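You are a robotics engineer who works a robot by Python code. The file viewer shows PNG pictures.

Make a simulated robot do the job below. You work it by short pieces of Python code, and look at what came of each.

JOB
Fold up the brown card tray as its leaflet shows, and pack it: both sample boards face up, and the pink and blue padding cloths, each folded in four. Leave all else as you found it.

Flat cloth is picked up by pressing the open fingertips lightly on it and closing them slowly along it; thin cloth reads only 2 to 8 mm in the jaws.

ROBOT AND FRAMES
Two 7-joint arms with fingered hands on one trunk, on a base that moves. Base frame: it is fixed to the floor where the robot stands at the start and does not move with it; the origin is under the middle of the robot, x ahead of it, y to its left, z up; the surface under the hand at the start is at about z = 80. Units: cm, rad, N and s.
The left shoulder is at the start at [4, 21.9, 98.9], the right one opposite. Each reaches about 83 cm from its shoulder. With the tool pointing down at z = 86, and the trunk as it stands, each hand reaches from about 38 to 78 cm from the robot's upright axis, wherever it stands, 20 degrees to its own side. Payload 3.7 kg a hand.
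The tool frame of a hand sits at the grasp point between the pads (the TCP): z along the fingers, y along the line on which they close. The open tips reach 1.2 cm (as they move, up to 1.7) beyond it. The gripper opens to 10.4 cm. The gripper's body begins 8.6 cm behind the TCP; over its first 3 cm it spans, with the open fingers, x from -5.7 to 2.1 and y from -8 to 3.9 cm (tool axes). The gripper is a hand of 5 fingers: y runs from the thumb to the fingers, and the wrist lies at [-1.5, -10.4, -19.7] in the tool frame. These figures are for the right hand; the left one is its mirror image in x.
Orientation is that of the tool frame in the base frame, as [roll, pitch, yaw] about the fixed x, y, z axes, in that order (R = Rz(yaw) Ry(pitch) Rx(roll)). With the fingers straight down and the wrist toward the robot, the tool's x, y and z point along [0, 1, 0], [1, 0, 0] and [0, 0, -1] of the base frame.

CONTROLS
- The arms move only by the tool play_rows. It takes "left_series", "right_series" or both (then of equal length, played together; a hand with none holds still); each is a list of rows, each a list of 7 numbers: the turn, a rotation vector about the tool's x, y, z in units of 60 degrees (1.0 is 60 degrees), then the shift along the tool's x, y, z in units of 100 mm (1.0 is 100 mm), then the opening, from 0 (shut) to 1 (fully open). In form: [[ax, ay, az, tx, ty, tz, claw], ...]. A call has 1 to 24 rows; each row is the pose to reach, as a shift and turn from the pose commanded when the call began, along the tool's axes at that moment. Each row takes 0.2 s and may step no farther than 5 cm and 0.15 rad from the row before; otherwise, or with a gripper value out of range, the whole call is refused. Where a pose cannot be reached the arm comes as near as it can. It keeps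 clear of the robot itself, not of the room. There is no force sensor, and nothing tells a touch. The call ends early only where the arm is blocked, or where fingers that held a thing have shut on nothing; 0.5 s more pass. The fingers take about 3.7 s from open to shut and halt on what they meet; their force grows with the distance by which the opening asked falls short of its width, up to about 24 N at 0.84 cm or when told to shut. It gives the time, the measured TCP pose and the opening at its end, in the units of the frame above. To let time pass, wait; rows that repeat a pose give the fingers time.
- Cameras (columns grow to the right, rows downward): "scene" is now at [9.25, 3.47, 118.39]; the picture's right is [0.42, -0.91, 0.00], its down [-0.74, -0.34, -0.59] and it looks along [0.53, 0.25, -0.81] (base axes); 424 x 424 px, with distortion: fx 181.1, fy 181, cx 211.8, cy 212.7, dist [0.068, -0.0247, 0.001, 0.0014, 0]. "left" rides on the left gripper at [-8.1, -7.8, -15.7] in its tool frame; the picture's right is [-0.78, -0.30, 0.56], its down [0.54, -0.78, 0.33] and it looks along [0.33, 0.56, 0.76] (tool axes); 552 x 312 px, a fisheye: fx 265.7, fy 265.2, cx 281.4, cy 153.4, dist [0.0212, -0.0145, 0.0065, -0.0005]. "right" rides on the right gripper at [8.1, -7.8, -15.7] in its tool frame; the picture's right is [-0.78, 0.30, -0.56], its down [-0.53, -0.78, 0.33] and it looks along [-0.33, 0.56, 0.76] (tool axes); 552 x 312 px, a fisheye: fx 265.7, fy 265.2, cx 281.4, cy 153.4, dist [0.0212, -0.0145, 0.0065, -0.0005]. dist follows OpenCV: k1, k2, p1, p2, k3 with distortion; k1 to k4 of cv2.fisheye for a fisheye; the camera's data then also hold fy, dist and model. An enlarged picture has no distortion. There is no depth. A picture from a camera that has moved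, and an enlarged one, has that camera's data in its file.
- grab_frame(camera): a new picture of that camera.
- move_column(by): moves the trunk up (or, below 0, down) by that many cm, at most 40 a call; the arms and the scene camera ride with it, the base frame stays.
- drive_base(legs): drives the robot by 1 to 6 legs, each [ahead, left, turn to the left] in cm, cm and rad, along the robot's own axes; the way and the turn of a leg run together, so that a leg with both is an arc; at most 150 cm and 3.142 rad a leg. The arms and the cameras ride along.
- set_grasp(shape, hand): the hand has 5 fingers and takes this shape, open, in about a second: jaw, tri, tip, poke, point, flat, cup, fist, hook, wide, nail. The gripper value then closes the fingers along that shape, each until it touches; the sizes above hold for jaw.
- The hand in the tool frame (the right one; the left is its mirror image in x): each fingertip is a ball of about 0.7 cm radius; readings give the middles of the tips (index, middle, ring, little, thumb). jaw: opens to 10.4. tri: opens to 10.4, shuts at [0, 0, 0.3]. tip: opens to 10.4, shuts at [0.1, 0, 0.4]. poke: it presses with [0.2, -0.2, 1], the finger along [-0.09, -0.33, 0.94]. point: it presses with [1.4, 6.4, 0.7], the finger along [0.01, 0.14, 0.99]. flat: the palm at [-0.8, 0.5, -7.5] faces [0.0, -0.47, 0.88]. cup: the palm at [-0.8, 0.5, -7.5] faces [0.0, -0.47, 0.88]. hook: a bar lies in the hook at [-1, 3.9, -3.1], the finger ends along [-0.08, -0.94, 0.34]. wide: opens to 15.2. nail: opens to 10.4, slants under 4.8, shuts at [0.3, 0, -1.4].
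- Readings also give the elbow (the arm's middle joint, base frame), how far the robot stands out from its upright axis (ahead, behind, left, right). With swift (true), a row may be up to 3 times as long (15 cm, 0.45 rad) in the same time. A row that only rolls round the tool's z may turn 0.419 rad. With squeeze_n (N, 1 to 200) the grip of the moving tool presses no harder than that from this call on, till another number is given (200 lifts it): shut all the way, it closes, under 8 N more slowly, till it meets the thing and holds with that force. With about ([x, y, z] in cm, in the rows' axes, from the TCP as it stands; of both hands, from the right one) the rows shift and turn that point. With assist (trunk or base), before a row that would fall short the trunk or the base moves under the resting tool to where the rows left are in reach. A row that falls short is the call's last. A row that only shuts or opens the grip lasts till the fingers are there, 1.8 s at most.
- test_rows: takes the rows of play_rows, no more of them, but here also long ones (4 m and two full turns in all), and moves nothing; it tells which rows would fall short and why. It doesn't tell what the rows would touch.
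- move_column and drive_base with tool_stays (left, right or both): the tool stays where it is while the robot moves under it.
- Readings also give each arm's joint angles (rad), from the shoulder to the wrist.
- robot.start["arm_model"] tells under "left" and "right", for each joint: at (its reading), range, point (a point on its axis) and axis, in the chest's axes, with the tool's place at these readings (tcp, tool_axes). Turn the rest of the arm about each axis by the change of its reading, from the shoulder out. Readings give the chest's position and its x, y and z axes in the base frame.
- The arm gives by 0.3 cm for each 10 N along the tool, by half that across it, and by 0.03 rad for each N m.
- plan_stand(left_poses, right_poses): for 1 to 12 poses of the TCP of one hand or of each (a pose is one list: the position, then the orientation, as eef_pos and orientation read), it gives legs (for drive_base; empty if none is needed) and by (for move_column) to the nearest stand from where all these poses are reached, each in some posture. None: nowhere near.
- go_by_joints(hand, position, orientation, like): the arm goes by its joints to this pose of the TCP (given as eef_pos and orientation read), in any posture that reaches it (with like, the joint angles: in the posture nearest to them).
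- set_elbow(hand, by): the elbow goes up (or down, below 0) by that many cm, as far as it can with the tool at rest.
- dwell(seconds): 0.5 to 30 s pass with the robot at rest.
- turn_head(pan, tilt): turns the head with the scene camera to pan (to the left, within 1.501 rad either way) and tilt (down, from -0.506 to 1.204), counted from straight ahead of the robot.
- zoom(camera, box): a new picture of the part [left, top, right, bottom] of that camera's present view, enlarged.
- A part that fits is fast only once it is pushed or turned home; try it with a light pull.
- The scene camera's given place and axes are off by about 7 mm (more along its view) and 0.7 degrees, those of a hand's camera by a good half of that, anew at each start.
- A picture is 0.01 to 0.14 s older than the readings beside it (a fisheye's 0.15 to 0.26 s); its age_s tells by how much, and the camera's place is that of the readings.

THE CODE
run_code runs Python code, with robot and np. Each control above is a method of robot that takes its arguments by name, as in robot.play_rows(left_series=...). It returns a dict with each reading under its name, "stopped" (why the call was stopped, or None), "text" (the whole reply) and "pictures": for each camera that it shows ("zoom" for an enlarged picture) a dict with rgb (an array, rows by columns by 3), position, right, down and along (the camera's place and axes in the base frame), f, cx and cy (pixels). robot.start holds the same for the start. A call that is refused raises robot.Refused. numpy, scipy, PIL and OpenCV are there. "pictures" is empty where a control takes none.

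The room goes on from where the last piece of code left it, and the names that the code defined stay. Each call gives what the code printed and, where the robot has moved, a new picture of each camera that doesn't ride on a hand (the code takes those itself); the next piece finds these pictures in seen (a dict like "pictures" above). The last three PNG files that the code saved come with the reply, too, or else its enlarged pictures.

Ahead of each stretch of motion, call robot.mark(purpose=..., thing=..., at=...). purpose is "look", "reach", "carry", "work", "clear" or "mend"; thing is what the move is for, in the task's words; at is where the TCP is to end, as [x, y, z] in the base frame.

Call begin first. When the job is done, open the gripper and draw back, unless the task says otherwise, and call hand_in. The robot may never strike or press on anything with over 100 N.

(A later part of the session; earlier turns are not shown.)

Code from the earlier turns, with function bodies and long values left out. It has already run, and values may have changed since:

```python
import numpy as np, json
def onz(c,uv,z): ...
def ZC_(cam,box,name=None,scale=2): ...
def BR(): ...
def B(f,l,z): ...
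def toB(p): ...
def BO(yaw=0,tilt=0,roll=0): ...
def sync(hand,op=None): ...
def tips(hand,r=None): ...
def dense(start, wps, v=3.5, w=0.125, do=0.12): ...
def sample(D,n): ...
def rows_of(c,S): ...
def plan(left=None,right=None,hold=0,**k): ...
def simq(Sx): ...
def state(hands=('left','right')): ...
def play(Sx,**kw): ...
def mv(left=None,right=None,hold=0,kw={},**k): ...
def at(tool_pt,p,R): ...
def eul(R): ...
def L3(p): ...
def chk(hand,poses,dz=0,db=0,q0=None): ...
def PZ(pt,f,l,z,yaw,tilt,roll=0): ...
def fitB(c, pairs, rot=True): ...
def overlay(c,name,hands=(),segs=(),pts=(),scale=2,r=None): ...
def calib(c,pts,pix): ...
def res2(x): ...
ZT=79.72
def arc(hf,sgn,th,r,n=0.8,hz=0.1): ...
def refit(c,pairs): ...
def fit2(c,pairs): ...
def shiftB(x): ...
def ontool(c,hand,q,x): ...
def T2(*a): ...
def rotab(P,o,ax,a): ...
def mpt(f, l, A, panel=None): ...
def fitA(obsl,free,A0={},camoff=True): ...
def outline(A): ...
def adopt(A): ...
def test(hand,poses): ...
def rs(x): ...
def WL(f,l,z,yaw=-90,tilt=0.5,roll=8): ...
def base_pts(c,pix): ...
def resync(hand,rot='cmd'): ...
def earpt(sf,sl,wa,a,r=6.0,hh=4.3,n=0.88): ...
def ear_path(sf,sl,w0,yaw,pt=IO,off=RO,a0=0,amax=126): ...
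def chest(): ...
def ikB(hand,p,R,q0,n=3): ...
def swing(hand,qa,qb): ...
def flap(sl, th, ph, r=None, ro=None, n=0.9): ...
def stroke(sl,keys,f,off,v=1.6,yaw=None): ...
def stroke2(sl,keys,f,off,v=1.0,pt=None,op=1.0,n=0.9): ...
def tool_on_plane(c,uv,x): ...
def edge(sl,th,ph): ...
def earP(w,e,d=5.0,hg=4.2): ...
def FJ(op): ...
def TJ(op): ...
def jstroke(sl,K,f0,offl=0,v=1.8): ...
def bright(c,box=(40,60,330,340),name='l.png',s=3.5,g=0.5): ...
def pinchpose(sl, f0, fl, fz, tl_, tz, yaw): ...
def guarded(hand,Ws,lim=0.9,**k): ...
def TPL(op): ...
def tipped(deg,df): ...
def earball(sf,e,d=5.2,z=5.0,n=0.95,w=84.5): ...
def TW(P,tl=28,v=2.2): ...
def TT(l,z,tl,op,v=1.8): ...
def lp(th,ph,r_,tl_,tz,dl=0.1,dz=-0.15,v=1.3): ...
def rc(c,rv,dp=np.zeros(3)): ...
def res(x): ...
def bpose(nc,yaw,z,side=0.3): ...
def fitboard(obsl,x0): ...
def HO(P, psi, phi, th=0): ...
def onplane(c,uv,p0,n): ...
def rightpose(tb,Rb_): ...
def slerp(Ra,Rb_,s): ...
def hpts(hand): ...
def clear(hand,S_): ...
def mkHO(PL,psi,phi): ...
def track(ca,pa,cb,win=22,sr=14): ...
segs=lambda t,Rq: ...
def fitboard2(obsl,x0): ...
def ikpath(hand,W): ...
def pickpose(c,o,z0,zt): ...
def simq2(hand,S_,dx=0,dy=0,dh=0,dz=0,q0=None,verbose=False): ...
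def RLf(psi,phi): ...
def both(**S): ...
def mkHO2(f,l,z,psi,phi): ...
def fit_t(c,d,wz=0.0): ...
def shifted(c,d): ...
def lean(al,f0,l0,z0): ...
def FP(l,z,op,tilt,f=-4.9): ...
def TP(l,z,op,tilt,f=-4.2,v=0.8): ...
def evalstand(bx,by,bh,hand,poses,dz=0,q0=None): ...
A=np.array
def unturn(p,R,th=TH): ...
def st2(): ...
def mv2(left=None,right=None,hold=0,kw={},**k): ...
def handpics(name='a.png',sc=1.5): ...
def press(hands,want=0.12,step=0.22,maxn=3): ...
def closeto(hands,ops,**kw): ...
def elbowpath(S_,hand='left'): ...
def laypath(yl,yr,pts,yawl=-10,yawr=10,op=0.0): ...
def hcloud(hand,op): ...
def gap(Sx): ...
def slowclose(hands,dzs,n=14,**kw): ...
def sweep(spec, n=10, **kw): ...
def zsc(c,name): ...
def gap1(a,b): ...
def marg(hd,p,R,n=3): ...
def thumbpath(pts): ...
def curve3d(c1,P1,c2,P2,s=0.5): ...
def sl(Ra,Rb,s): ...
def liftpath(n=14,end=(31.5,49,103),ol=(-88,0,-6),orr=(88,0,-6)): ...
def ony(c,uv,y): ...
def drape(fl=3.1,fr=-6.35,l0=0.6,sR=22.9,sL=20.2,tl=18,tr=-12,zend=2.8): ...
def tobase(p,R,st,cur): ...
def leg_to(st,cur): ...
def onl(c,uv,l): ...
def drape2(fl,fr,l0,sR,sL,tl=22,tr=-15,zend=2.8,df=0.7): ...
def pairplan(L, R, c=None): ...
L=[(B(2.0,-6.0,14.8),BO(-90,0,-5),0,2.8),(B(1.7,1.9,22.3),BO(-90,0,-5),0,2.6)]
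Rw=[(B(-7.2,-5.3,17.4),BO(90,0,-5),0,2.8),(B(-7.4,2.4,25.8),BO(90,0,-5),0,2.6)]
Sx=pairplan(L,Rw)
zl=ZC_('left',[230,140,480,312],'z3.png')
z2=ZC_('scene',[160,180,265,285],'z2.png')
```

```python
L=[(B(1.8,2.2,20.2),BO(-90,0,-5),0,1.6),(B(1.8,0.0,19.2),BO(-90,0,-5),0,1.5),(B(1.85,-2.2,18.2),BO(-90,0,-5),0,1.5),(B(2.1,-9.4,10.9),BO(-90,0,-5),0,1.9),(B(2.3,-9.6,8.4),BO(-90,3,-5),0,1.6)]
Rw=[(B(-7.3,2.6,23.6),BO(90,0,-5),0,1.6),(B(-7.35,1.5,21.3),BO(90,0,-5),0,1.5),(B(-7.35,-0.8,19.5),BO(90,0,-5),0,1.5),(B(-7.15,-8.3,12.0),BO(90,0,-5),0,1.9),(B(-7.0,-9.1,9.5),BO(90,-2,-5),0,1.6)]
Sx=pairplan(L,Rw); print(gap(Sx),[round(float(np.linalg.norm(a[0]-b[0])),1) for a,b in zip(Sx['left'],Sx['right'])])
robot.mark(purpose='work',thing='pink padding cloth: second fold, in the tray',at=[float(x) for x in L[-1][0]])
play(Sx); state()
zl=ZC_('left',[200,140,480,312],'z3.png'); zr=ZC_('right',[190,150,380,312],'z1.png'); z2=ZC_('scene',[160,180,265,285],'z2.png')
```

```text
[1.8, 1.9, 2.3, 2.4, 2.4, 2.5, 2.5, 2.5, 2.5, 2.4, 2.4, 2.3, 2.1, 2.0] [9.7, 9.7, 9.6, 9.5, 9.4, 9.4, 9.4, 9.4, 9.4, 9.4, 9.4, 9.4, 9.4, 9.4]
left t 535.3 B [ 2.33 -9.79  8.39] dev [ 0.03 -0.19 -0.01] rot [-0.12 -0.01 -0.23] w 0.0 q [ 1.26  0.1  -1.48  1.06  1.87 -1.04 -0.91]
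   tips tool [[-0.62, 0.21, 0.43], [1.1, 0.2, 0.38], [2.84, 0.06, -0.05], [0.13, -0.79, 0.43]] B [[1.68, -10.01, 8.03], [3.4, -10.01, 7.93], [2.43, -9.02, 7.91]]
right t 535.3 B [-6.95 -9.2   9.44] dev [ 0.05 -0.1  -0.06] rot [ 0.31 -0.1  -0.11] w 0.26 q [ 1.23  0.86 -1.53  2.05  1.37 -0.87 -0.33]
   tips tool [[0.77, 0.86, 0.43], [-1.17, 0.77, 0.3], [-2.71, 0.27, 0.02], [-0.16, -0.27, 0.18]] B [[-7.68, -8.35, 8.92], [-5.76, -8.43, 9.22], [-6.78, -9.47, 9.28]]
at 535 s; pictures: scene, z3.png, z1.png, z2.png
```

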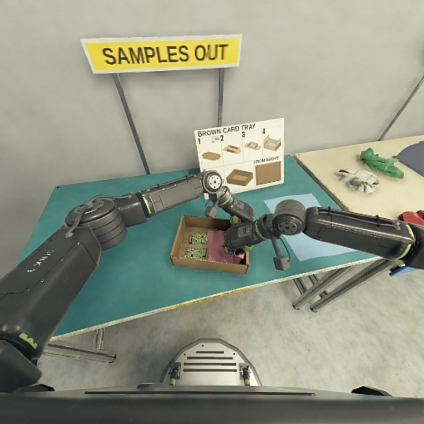

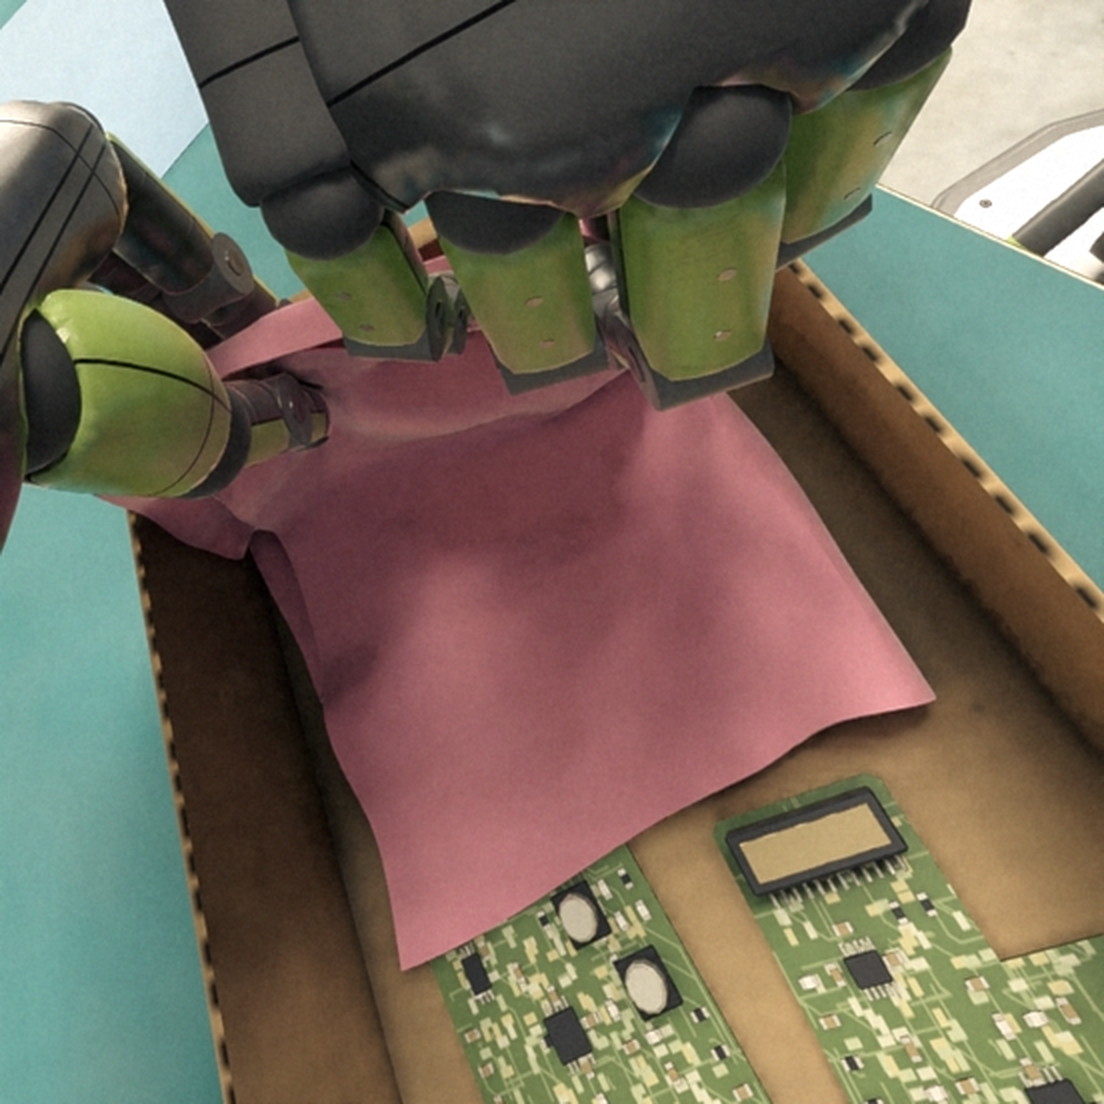

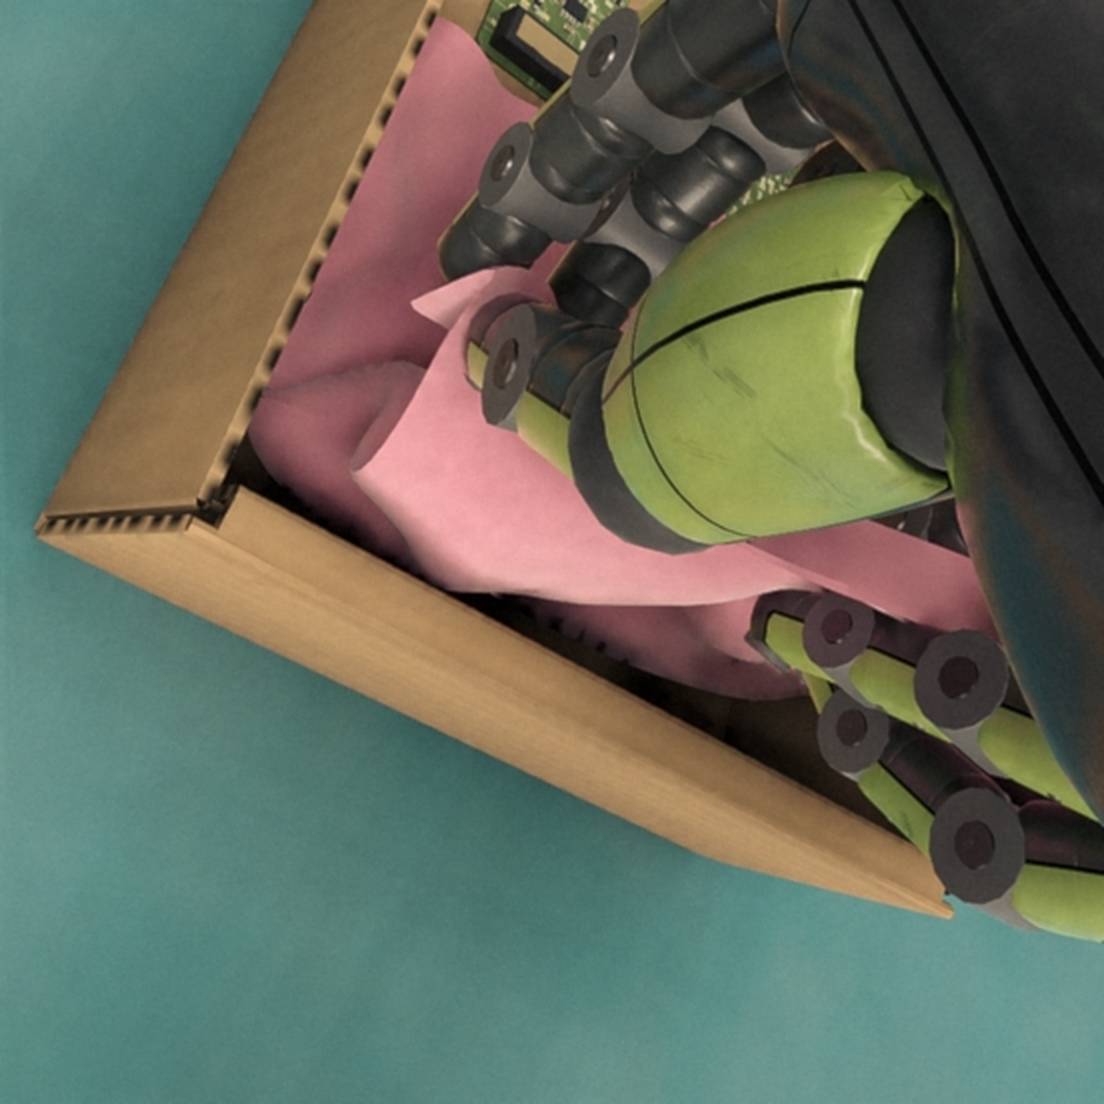

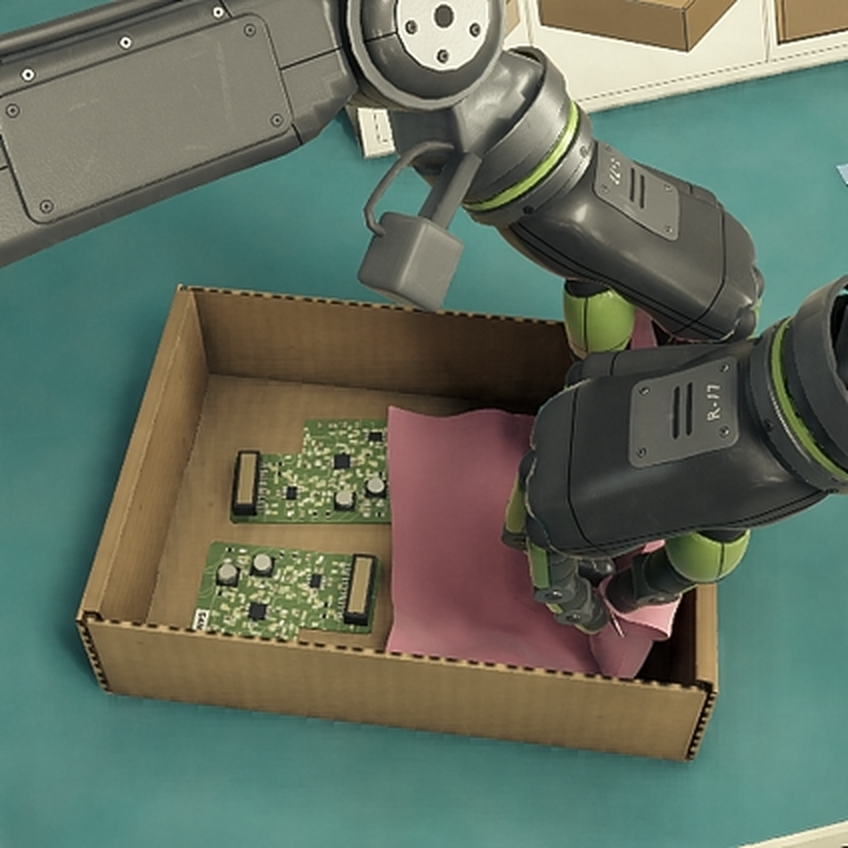

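```python
for nm,uv in [('inner far',(402,969)),('outer hides',(324,712)),('near',(934,698)),('mid',(640,832)),('crease',(725,395)),('outer edge',(255,560))]: print(nm,toB(onz(zl,A(uv)*.5,ZT+0.45)))
za=ZC_('left',[262,235,330,305],'z3.png'); zb=ZC_('scene',[203,220,233,245],'z2.png')
```

```text
inner far [7.6  2.21 0.45]
outer hides [ 7.76 -3.69  0.45]
near [-6.64  0.5   0.45]
mid [0.53 1.11 0.45]
crease [-6.79 -7.04  0.45]
outer edge [ 8.74 -8.66  0.45]
at 535 s; pictures: z3.png, z2.png
```

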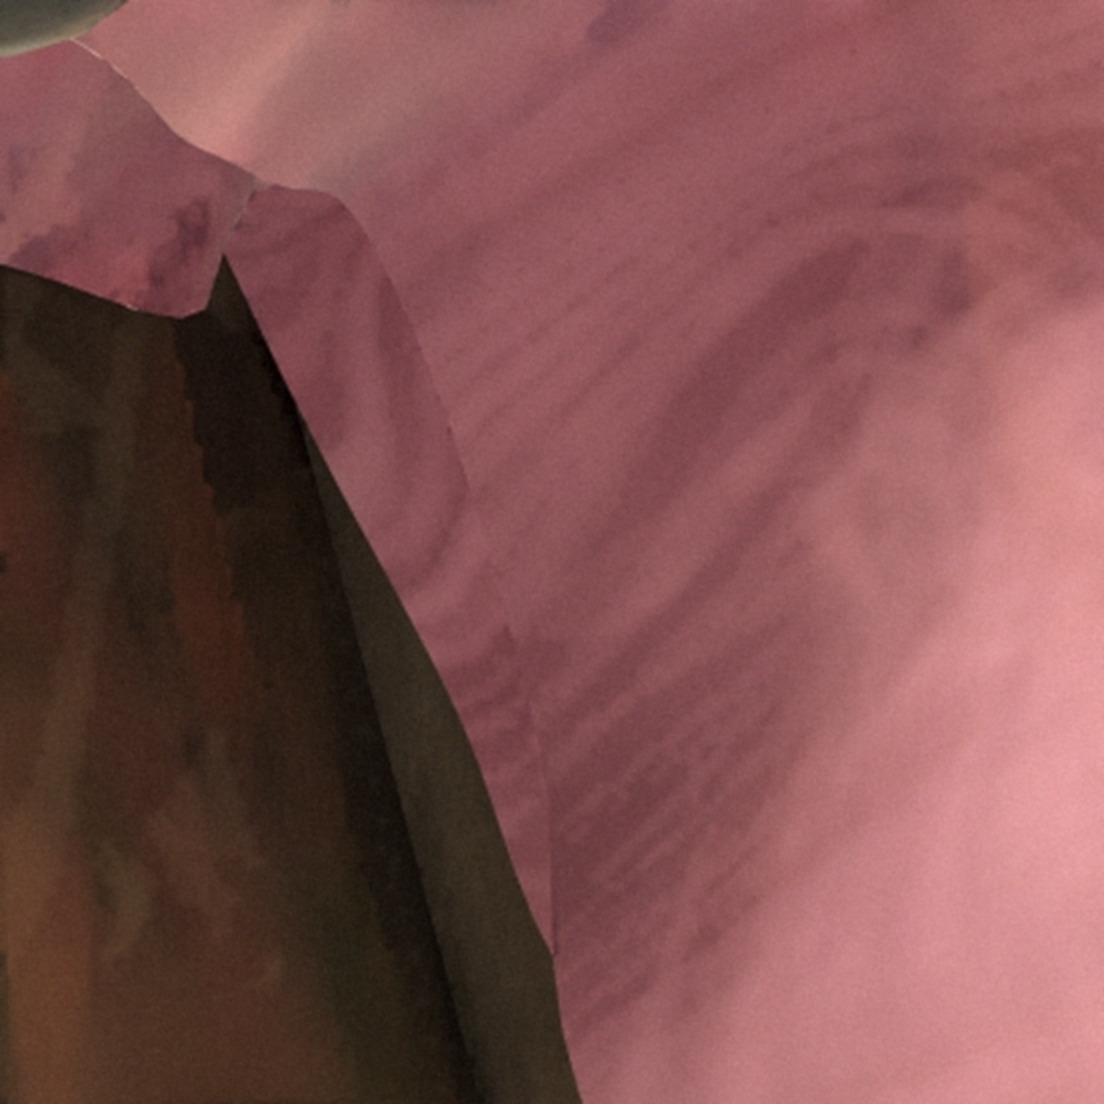

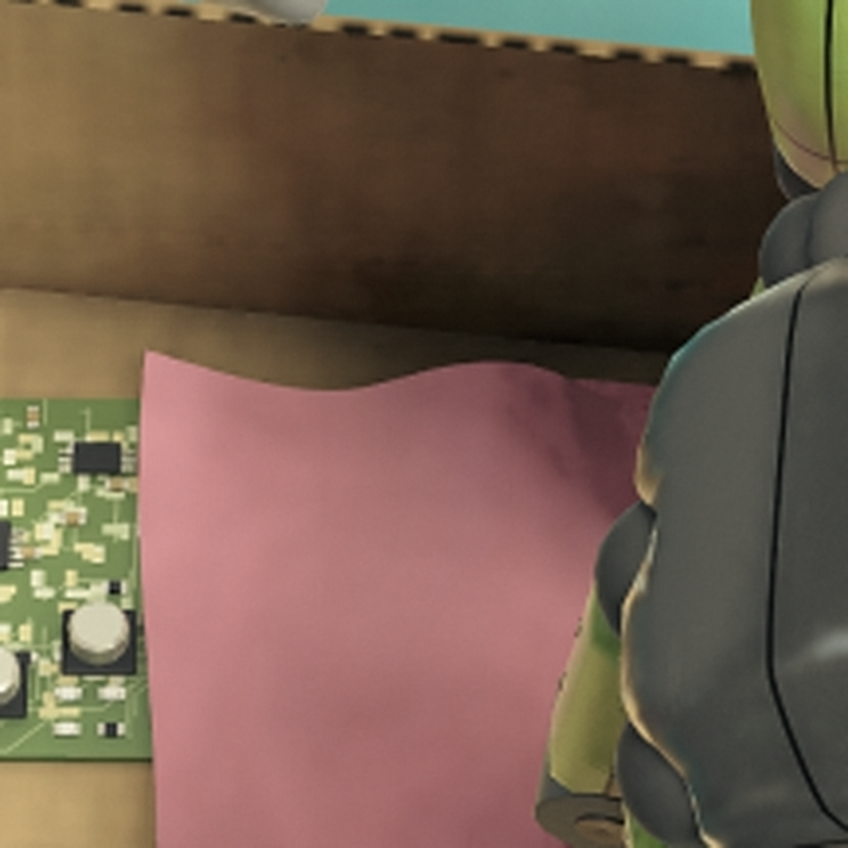

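```python
L=[(B(2.0,-6.5,16.5),BO(-90,0,-5),0,3.0),(B(1.4,0.5,25.0),BO(-90,0,-5),0,3.0),(B(1.4,5.0,25.0),BO(-90,0,-5),0,2.3)]
Rw=[(B(-7.2,-6.0,19.3),BO(90,0,-5),0,3.0),(B(-7.6,0.5,28.7),BO(90,0,-5),0,3.0),(B(-7.6,5.0,28.7),BO(90,0,-5),0,2.3)]
Sx=pairplan(L,Rw); print(gap(Sx),[round(float(np.linalg.norm(a[0]-b[0])),1) for a,b in zip(Sx['left'],Sx['right'])]); simq(Sx)
robot.mark(purpose='mend',thing='pink padding cloth: free the curled corner',at=[float(x) for x in L[-1][0]])
play(Sx); state()
zl=ZC_('left',[230,140,480,312],'z3.png'); zr=ZC_('right',[170,170,330,300],'z1.png'); z2=ZC_('scene',[170,190,240,265],'z2.png')
```

```text
[2.1, 2.4, 2.4, 2.2, 2.0, 1.9, 1.7, 1.6, 1.6, 1.6] [9.4, 9.5, 9.5, 9.6, 9.6, 9.7, 9.7, 9.7, 9.7, 9.7]
left 10 min margin 0.51 at 0 [ 1.43  0.46 -1.2   1.34  1.9  -1.45 -0.78]
right 10 min margin 0.40 at 3 [ 1.58  0.41 -1.31  1.87  1.56 -1.18 -0.  ]
left t 537.8 B [ 1.35  4.95 25.03] dev [-0.05 -0.05  0.03] rot [-0.21 -0.02 -0.02] w 0.0 q [ 1.52  0.48 -1.33  1.35  2.   -1.37 -0.81]
   tips tool [[-0.62, 0.21, 0.43], [1.1, 0.2, 0.38], [2.84, 0.06, -0.05], [0.13, -0.79, 0.43]] B [[0.69, 4.74, 24.66], [2.41, 4.75, 24.56], [1.44, 5.74, 24.59]]
right t 537.8 B [-7.62  4.98 28.68] dev [-0.02 -0.02 -0.02] rot [-0.21 -0.1  -0.21] w 0.26 q [ 1.63  0.43 -1.37  1.88  1.6  -1.13  0.01]
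   tips tool [[0.77, 0.86, 0.43], [-1.17, 0.77, 0.3], [-2.71, 0.27, 0.02], [-0.16, -0.27, 0.18]] B [[-8.34, 5.84, 28.18], [-6.42, 5.75, 28.48], [-7.44, 4.71, 28.52]]
at 540 s; pictures: scene, z3.png, z1.png, z2.png
```

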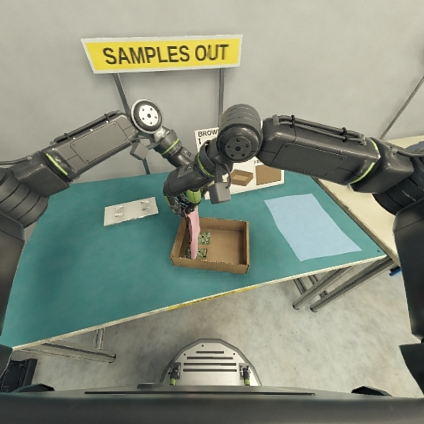

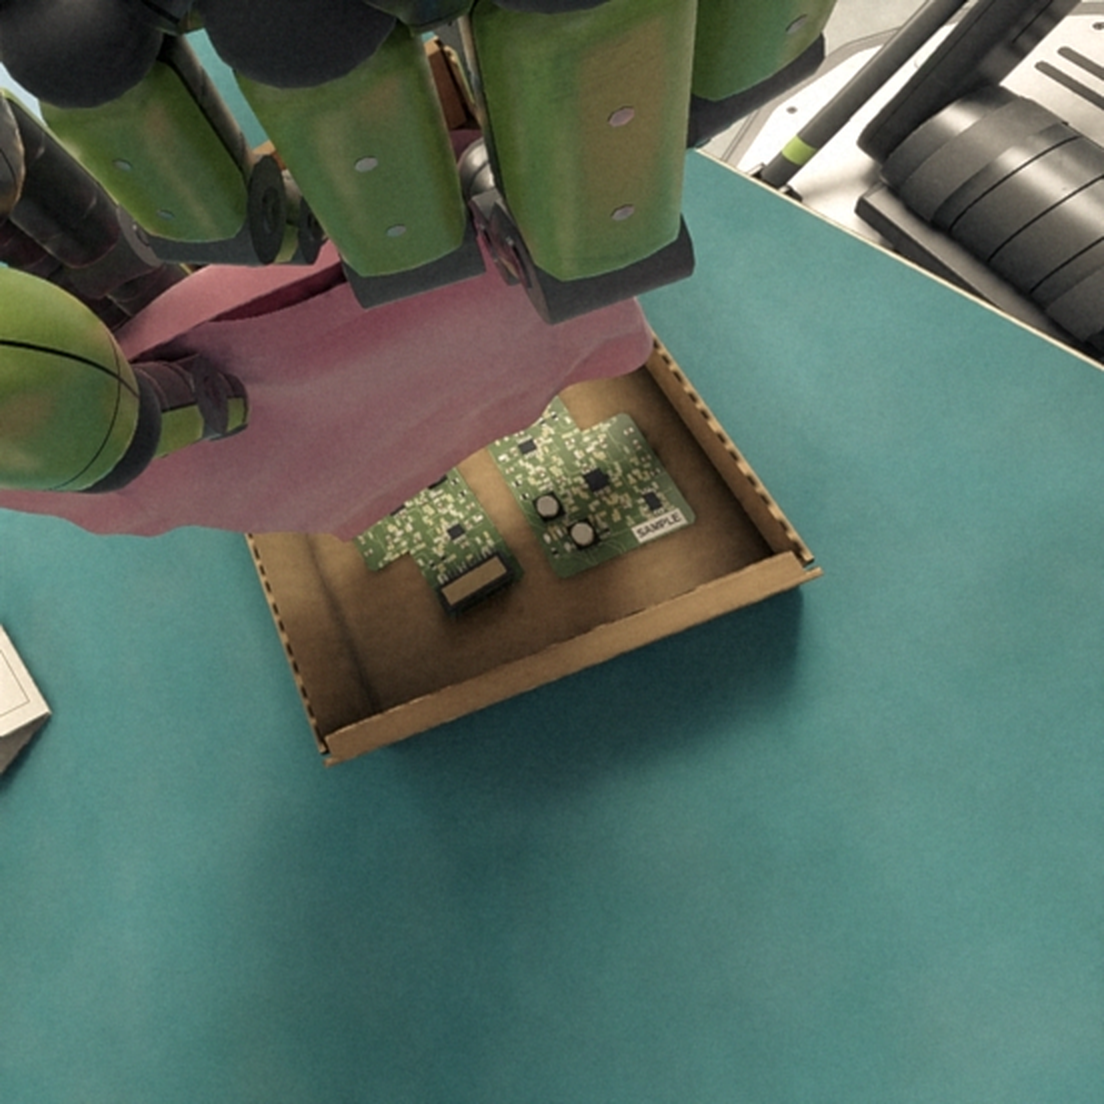

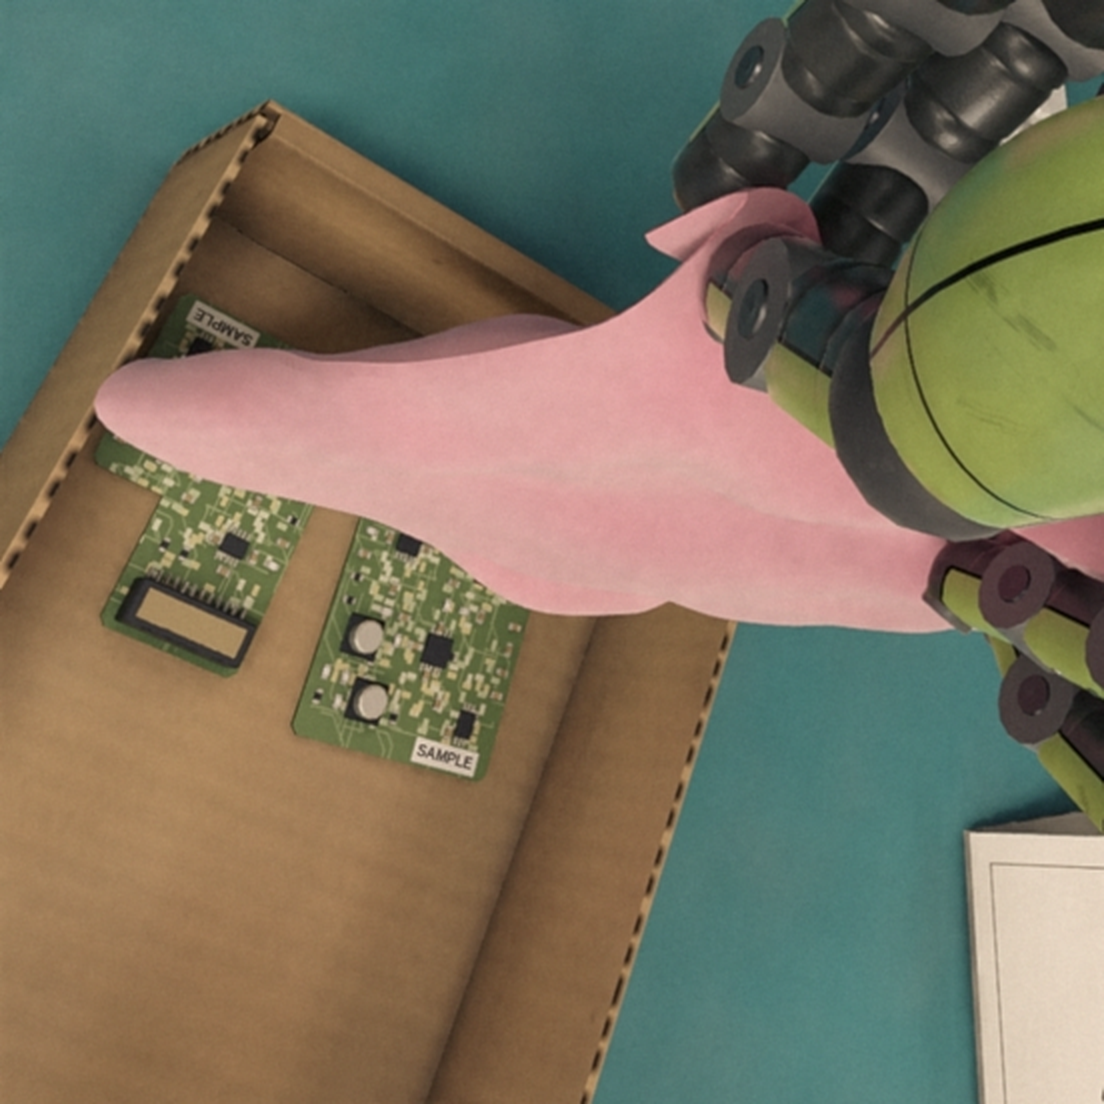

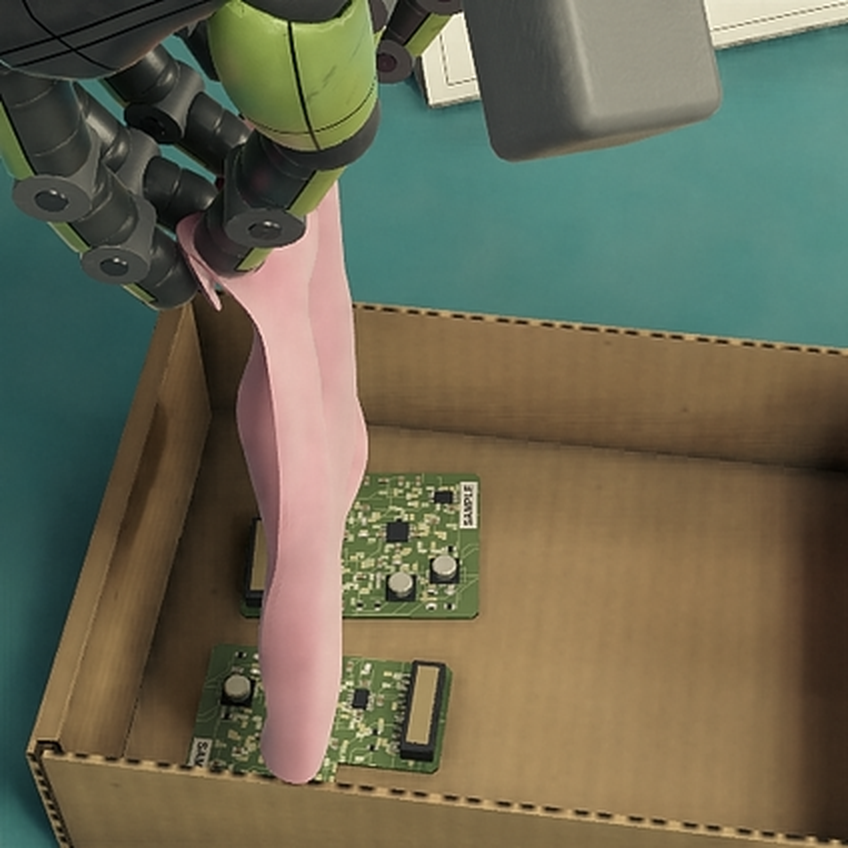

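```python
L=[(B(1.7,6.6,22.5),BO(-90,0,-5),0,2.0),(B(1.7,6.6,20.7),BO(-90,0,-5),0,1.8),(B(1.7,2.4,19.1),BO(-90,0,-5),0,1.1),(B(1.7,0.8,18.9),BO(-90,0,-5),0,1.1)]
Rw=[(B(-7.3,6.6,26.2),BO(90,0,-5),0,2.0),(B(-7.3,6.6,24.4),BO(90,0,-5),0,1.8),(B(-7.3,2.8,22.7),BO(90,0,-5),0,1.1),(B(-7.3,1.6,22.2),BO(90,0,-5),0,1.1)]
Sx=pairplan(L,Rw); print(gap(Sx),[round(float(np.linalg.norm(a[0]-b[0])),1) for a,b in zip(Sx['left'],Sx['right'])]); simq(Sx)
robot.mark(purpose='work',thing='pink padding cloth: second fold, in the tray',at=[float(x) for x in L[-1][0]])
play(Sx); state()
zl=ZC_('left',[250,190,400,300],'z3.png'); zr=ZC_('right',[170,170,330,300],'z1.png'); z2=ZC_('scene',[170,190,240,265],'z2.png')
```

```text
[1.6, 1.6, 1.6, 1.6, 1.7, 1.7, 1.7, 1.8, 1.9] [9.7, 9.7, 9.7, 9.7, 9.7, 9.7, 9.7, 9.7, 9.6]
left 9 min margin 0.59 at 1 [ 1.35  0.37 -1.26  1.32  1.83 -1.33 -0.79]
right 9 min margin 0.52 at 8 [ 1.45  0.54 -1.38  1.97  1.47 -1.08 -0.06]
left t 542.3 B [ 1.72  0.72 18.96] dev [ 0.02 -0.08  0.06] rot [-0.03 -0.13 -0.04] w 0.0 q [ 1.44  0.39 -1.41  1.32  1.94 -1.25 -0.81]
   tips tool [[-0.62, 0.21, 0.43], [1.1, 0.2, 0.38], [2.84, 0.06, -0.05], [0.13, -0.79, 0.43]] B [[1.06, 0.51, 18.58], [2.78, 0.52, 18.49], [1.81, 1.51, 18.52]]
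right t 542.3 B [-7.28  1.53 22.2 ] dev [ 0.02 -0.07  0.  ] rot [-0.09 -0.1  -0.25] w 0.26 q [ 1.52  0.55 -1.45  1.98  1.51 -1.03 -0.04]
   tips tool [[0.77, 0.86, 0.43], [-1.17, 0.77, 0.3], [-2.71, 0.27, 0.02], [-0.16, -0.27, 0.18]] B [[-8.0, 2.4, 21.7], [-6.08, 2.3, 22.0], [-7.1, 1.26, 22.04]]
at 543 s; pictures: scene, z3.png, z1.png, z2.png
```

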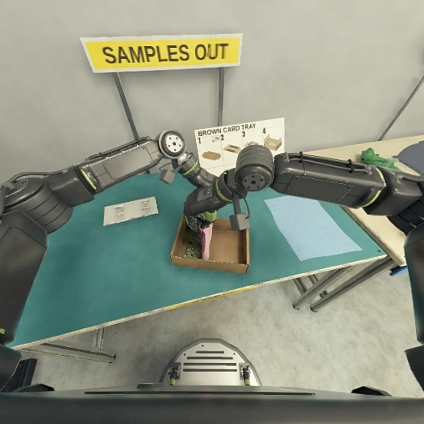

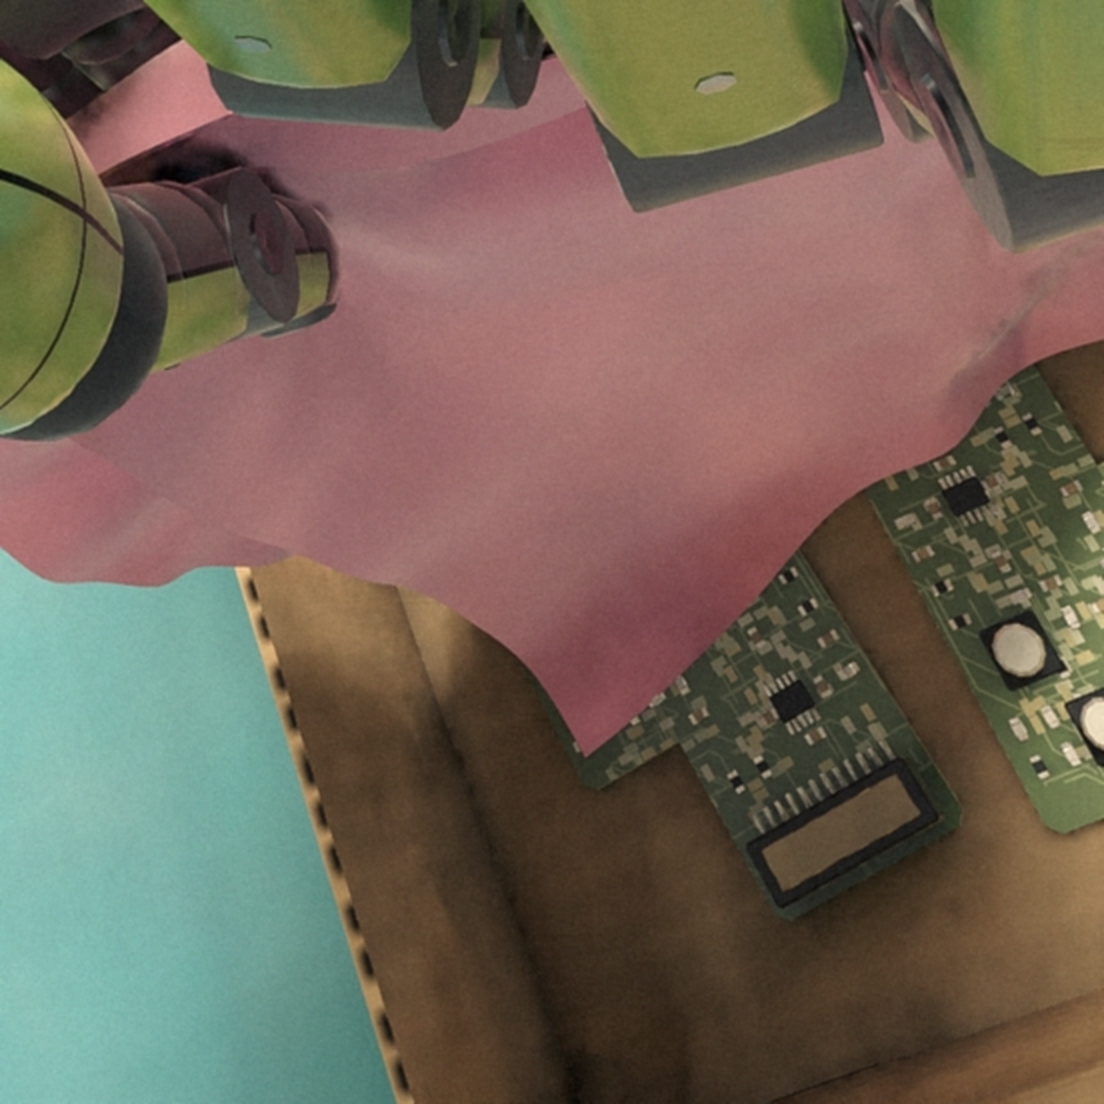

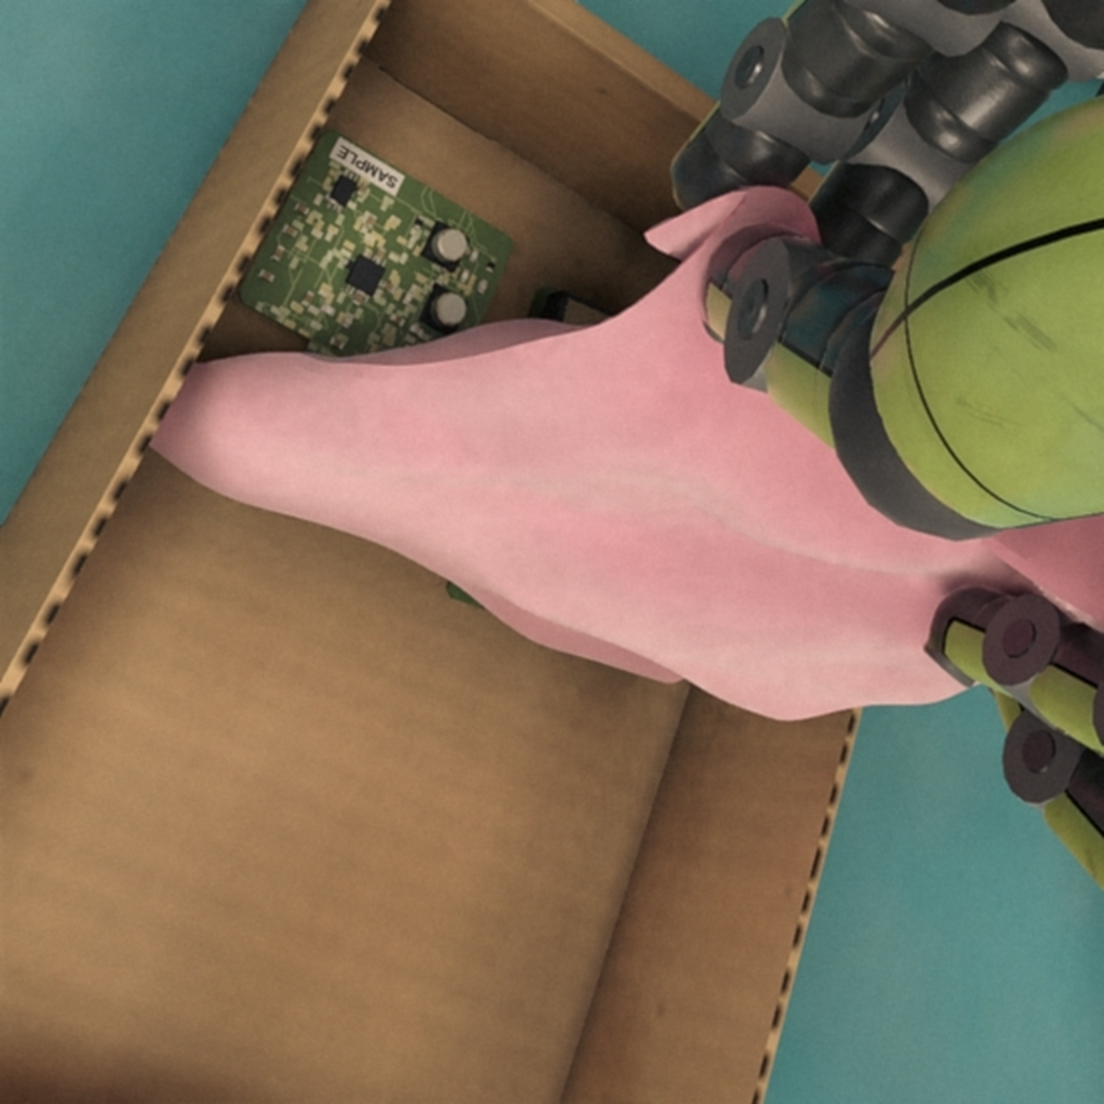

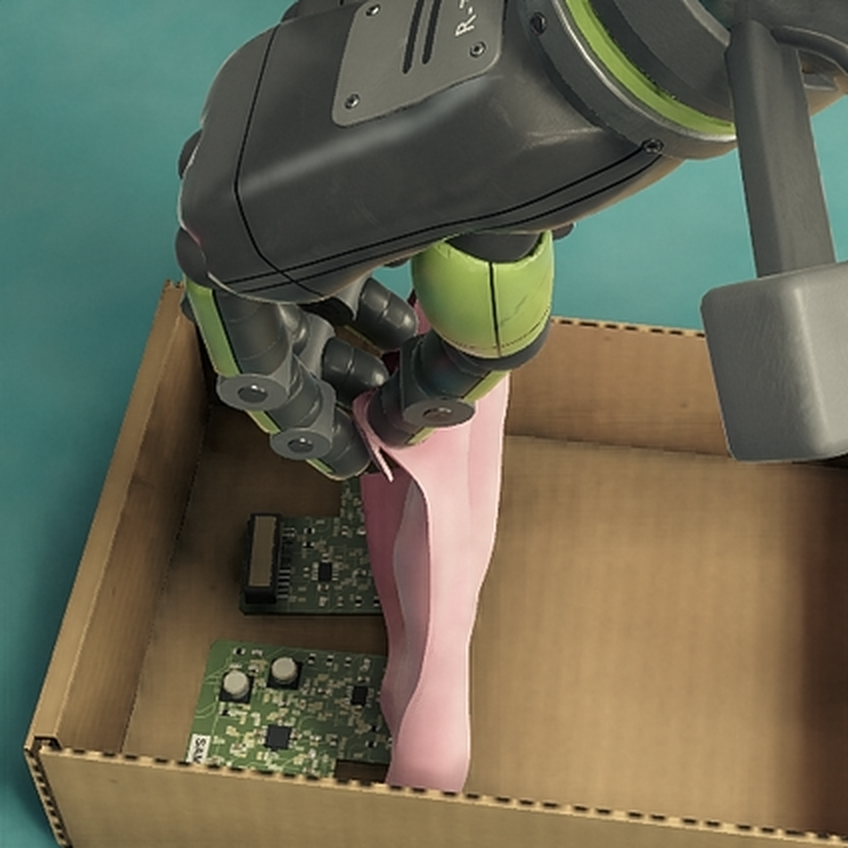

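```python
L=[(B(1.8,-0.9,18.9),BO(-90,0,-5),0,1.0),(B(1.8,-2.6,18.6),BO(-90,0,-5),0,1.0),(B(2.1,-9.6,11.4),BO(-90,0,-5),0,1.9),(B(2.3,-9.7,8.6),BO(-90,3,-5),0,1.6)]
Rw=[(B(-7.3,0.9,21.0),BO(90,0,-5),0,1.0),(B(-7.35,-0.7,19.6),BO(90,0,-5),0,1.1),(B(-7.15,-8.3,12.2),BO(90,0,-5),0,1.9),(B(-7.0,-9.1,9.6),BO(90,-2,-5),0,1.6)]
Sx=pairplan(L,Rw); print(gap(Sx),[round(float(np.linalg.norm(a[0]-b[0])),1) for a,b in zip(Sx['left'],Sx['right'])])
robot.mark(purpose='work',thing='pink padding cloth: second fold, in the tray',at=[float(x) for x in L[-1][0]])
play(Sx); state()
zl=ZC_('left',[200,140,480,312],'z3.png'); zb=ZC_('scene',[203,220,233,245],'z1.png'); z2=ZC_('scene',[160,180,265,285],'z2.png')
```

```text
[2.3, 2.4, 2.5, 2.3, 2.3, 2.3, 2.4, 2.4, 2.4, 2.4, 2.2, 2.0] [9.5, 9.5, 9.4, 9.4, 9.4, 9.4, 9.4, 9.4, 9.4, 9.4, 9.4, 9.4]
left t 545.8 B [ 2.3  -9.83  8.56] dev [-0.   -0.13 -0.04] rot [-0.12 -0.18 -0.11] w 0.0 q [ 1.27  0.1  -1.48  1.07  1.87 -1.04 -0.9 ]
   tips tool [[-0.62, 0.21, 0.43], [1.1, 0.2, 0.38], [2.84, 0.06, -0.05], [0.13, -0.79, 0.43]] B [[1.64, -10.06, 8.2], [3.36, -10.06, 8.1], [2.39, -9.06, 8.08]]
right t 545.8 B [-7.   -9.24  9.5 ] dev [ 0.   -0.14 -0.1 ] rot [-0.09  0.01 -0.14] w 0.26 q [ 1.25  0.86 -1.55  2.05  1.38 -0.86 -0.33]
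   tips tool [[0.77, 0.86, 0.43], [-1.17, 0.77, 0.3], [-2.71, 0.27, 0.02], [-0.16, -0.27, 0.18]] B [[-7.72, -8.4, 8.97], [-5.8, -8.48, 9.27], [-6.82, -9.52, 9.34]]
at 546 s; pictures: scene, z3.png, z1.png, z2.png
```

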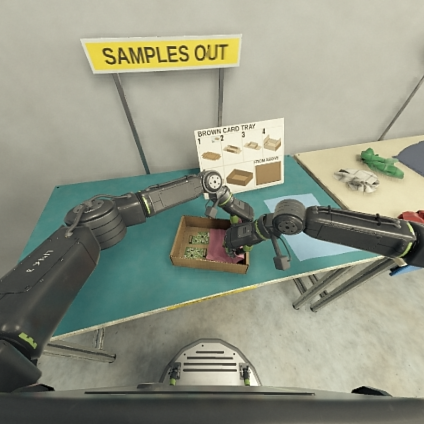

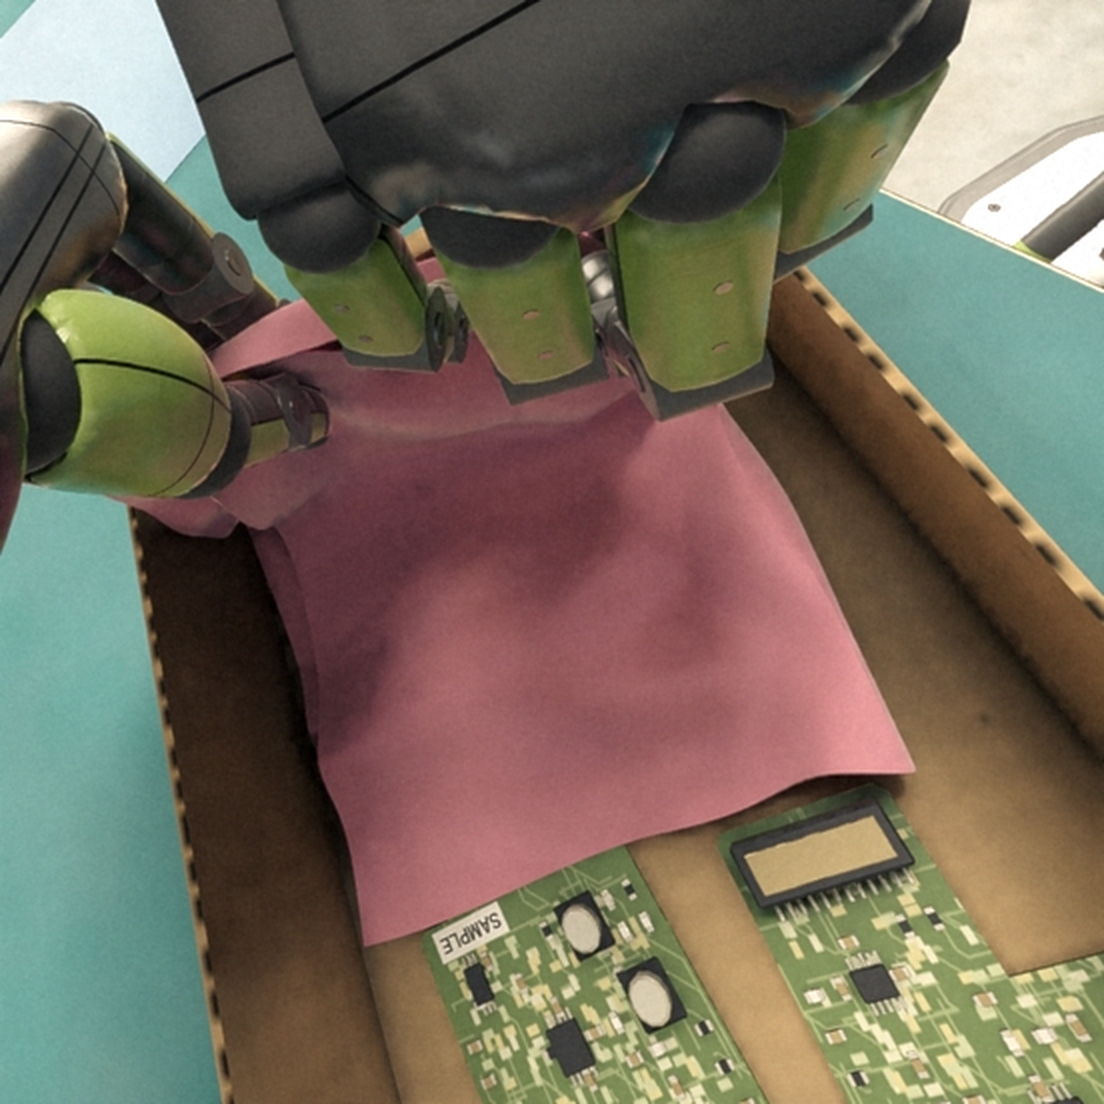

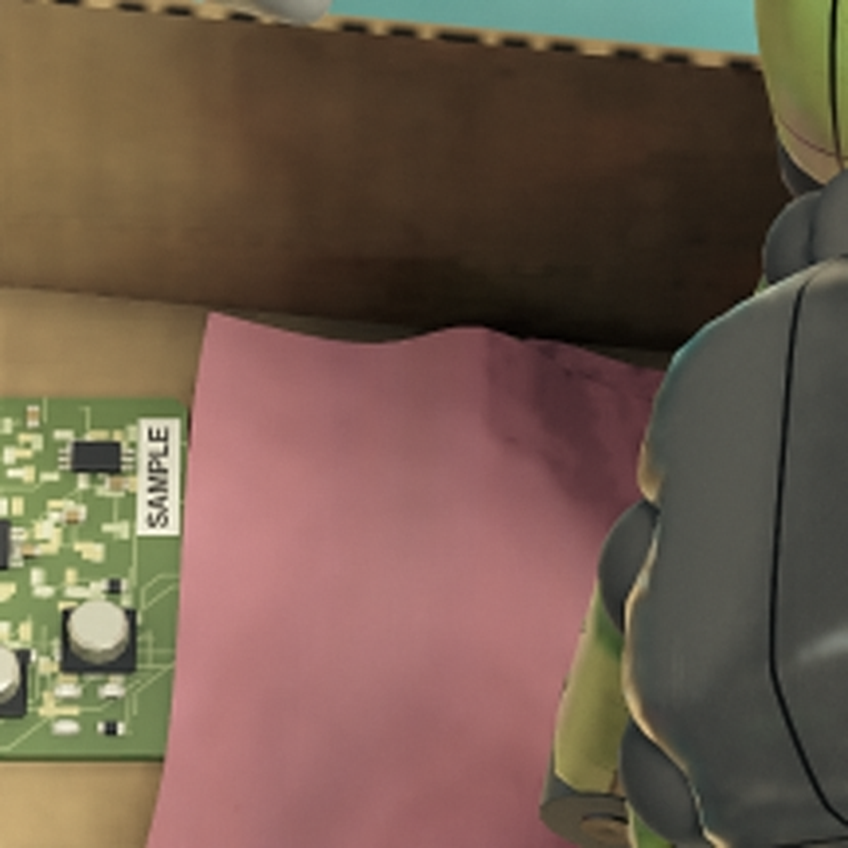

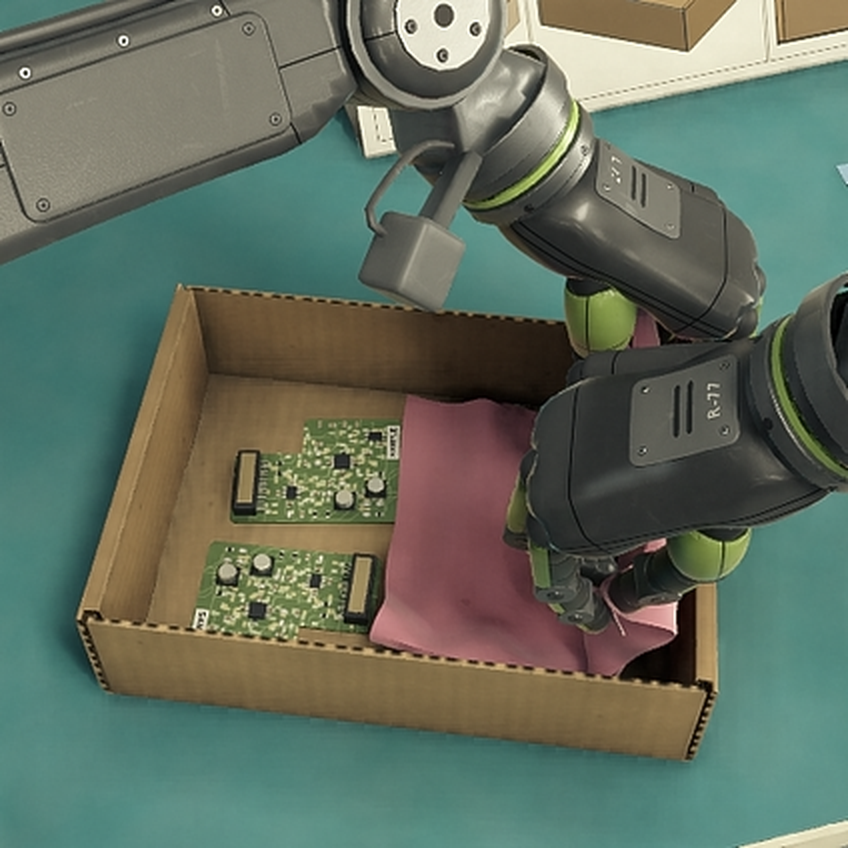

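```python
L=[(B(2.6,-7.6,7.5),BO(-90,8,-4),0,1.5),(B(2.9,-5.0,5.6),BO(-90,15,-3),0,1.5),(B(3.0,-3.0,3.1),BO(-90,22,-1.5),0,1.3)]
Rw=[(B(-6.7,-6.7,8.6),BO(90,-6,-4),0,1.5),(B(-6.35,-3.8,6.3),BO(90,-11,-3),0,1.5),(B(-6.2,-1.6,3.1),BO(90,-15,-1.5),0,1.3)]
Sx=pairplan(L,Rw); print(gap(Sx),[round(float(np.linalg.norm(a[0]-b[0])),1) for a,b in zip(Sx['left'],Sx['right'])]); simq(Sx)
robot.mark(purpose='work',thing='pink padding cloth: second fold, in the tray',at=[float(x) for x in L[-1][0]])
play(Sx); state()
zl=ZC_('left',[180,100,480,312],'z3.png'); zr=ZC_('right',[170,130,400,312],'z1.png'); z2=ZC_('scene',[160,180,265,285],'z2.png')
```

```text
[2.1, 2.1, 2.1, 2.1, 2.0, 1.8, 1.5, 1.3] [9.4, 9.4, 9.4, 9.4, 9.4, 9.3, 9.3, 9.3]
left 8 min margin 0.52 at 0 [ 0.9   0.25 -1.03  1.    1.88 -1.13 -1.39]
right 8 min margin 0.48 at 0 [ 1.15  0.44 -1.53  1.71  1.22 -1.1  -0.2 ]
left t 547.8 B [ 2.97 -2.93  3.05] dev [-0.03  0.07 -0.05] rot [ 0.03 -0.07  0.12] w 0.0 q [ 0.98  0.29 -1.23  1.01  2.06 -1.03 -1.42]
   tips tool [[-0.62, 0.21, 0.43], [1.1, 0.2, 0.38], [2.84, 0.06, -0.05], [0.13, -0.79, 0.43]] B [[2.34, -3.28, 2.74], [4.06, -3.27, 2.75], [3.09, -2.36, 2.35]]
right t 547.8 B [-6.09 -1.6   3.12] dev [ 0.11 -0.    0.02] rot [-0.21 -0.33 -0.07] w 0.26 q [ 1.25  0.44 -1.66  1.72  1.27 -1.01 -0.15]
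   tips tool [[0.77, 0.86, 0.43], [-1.17, 0.77, 0.3], [-2.71, 0.27, 0.02], [-0.16, -0.27, 0.18]] B [[-6.84, -0.89, 2.46], [-4.91, -0.93, 2.66], [-5.93, -1.91, 3.02]]
at 548 s; pictures: scene, z3.png, z1.png, z2.png
```

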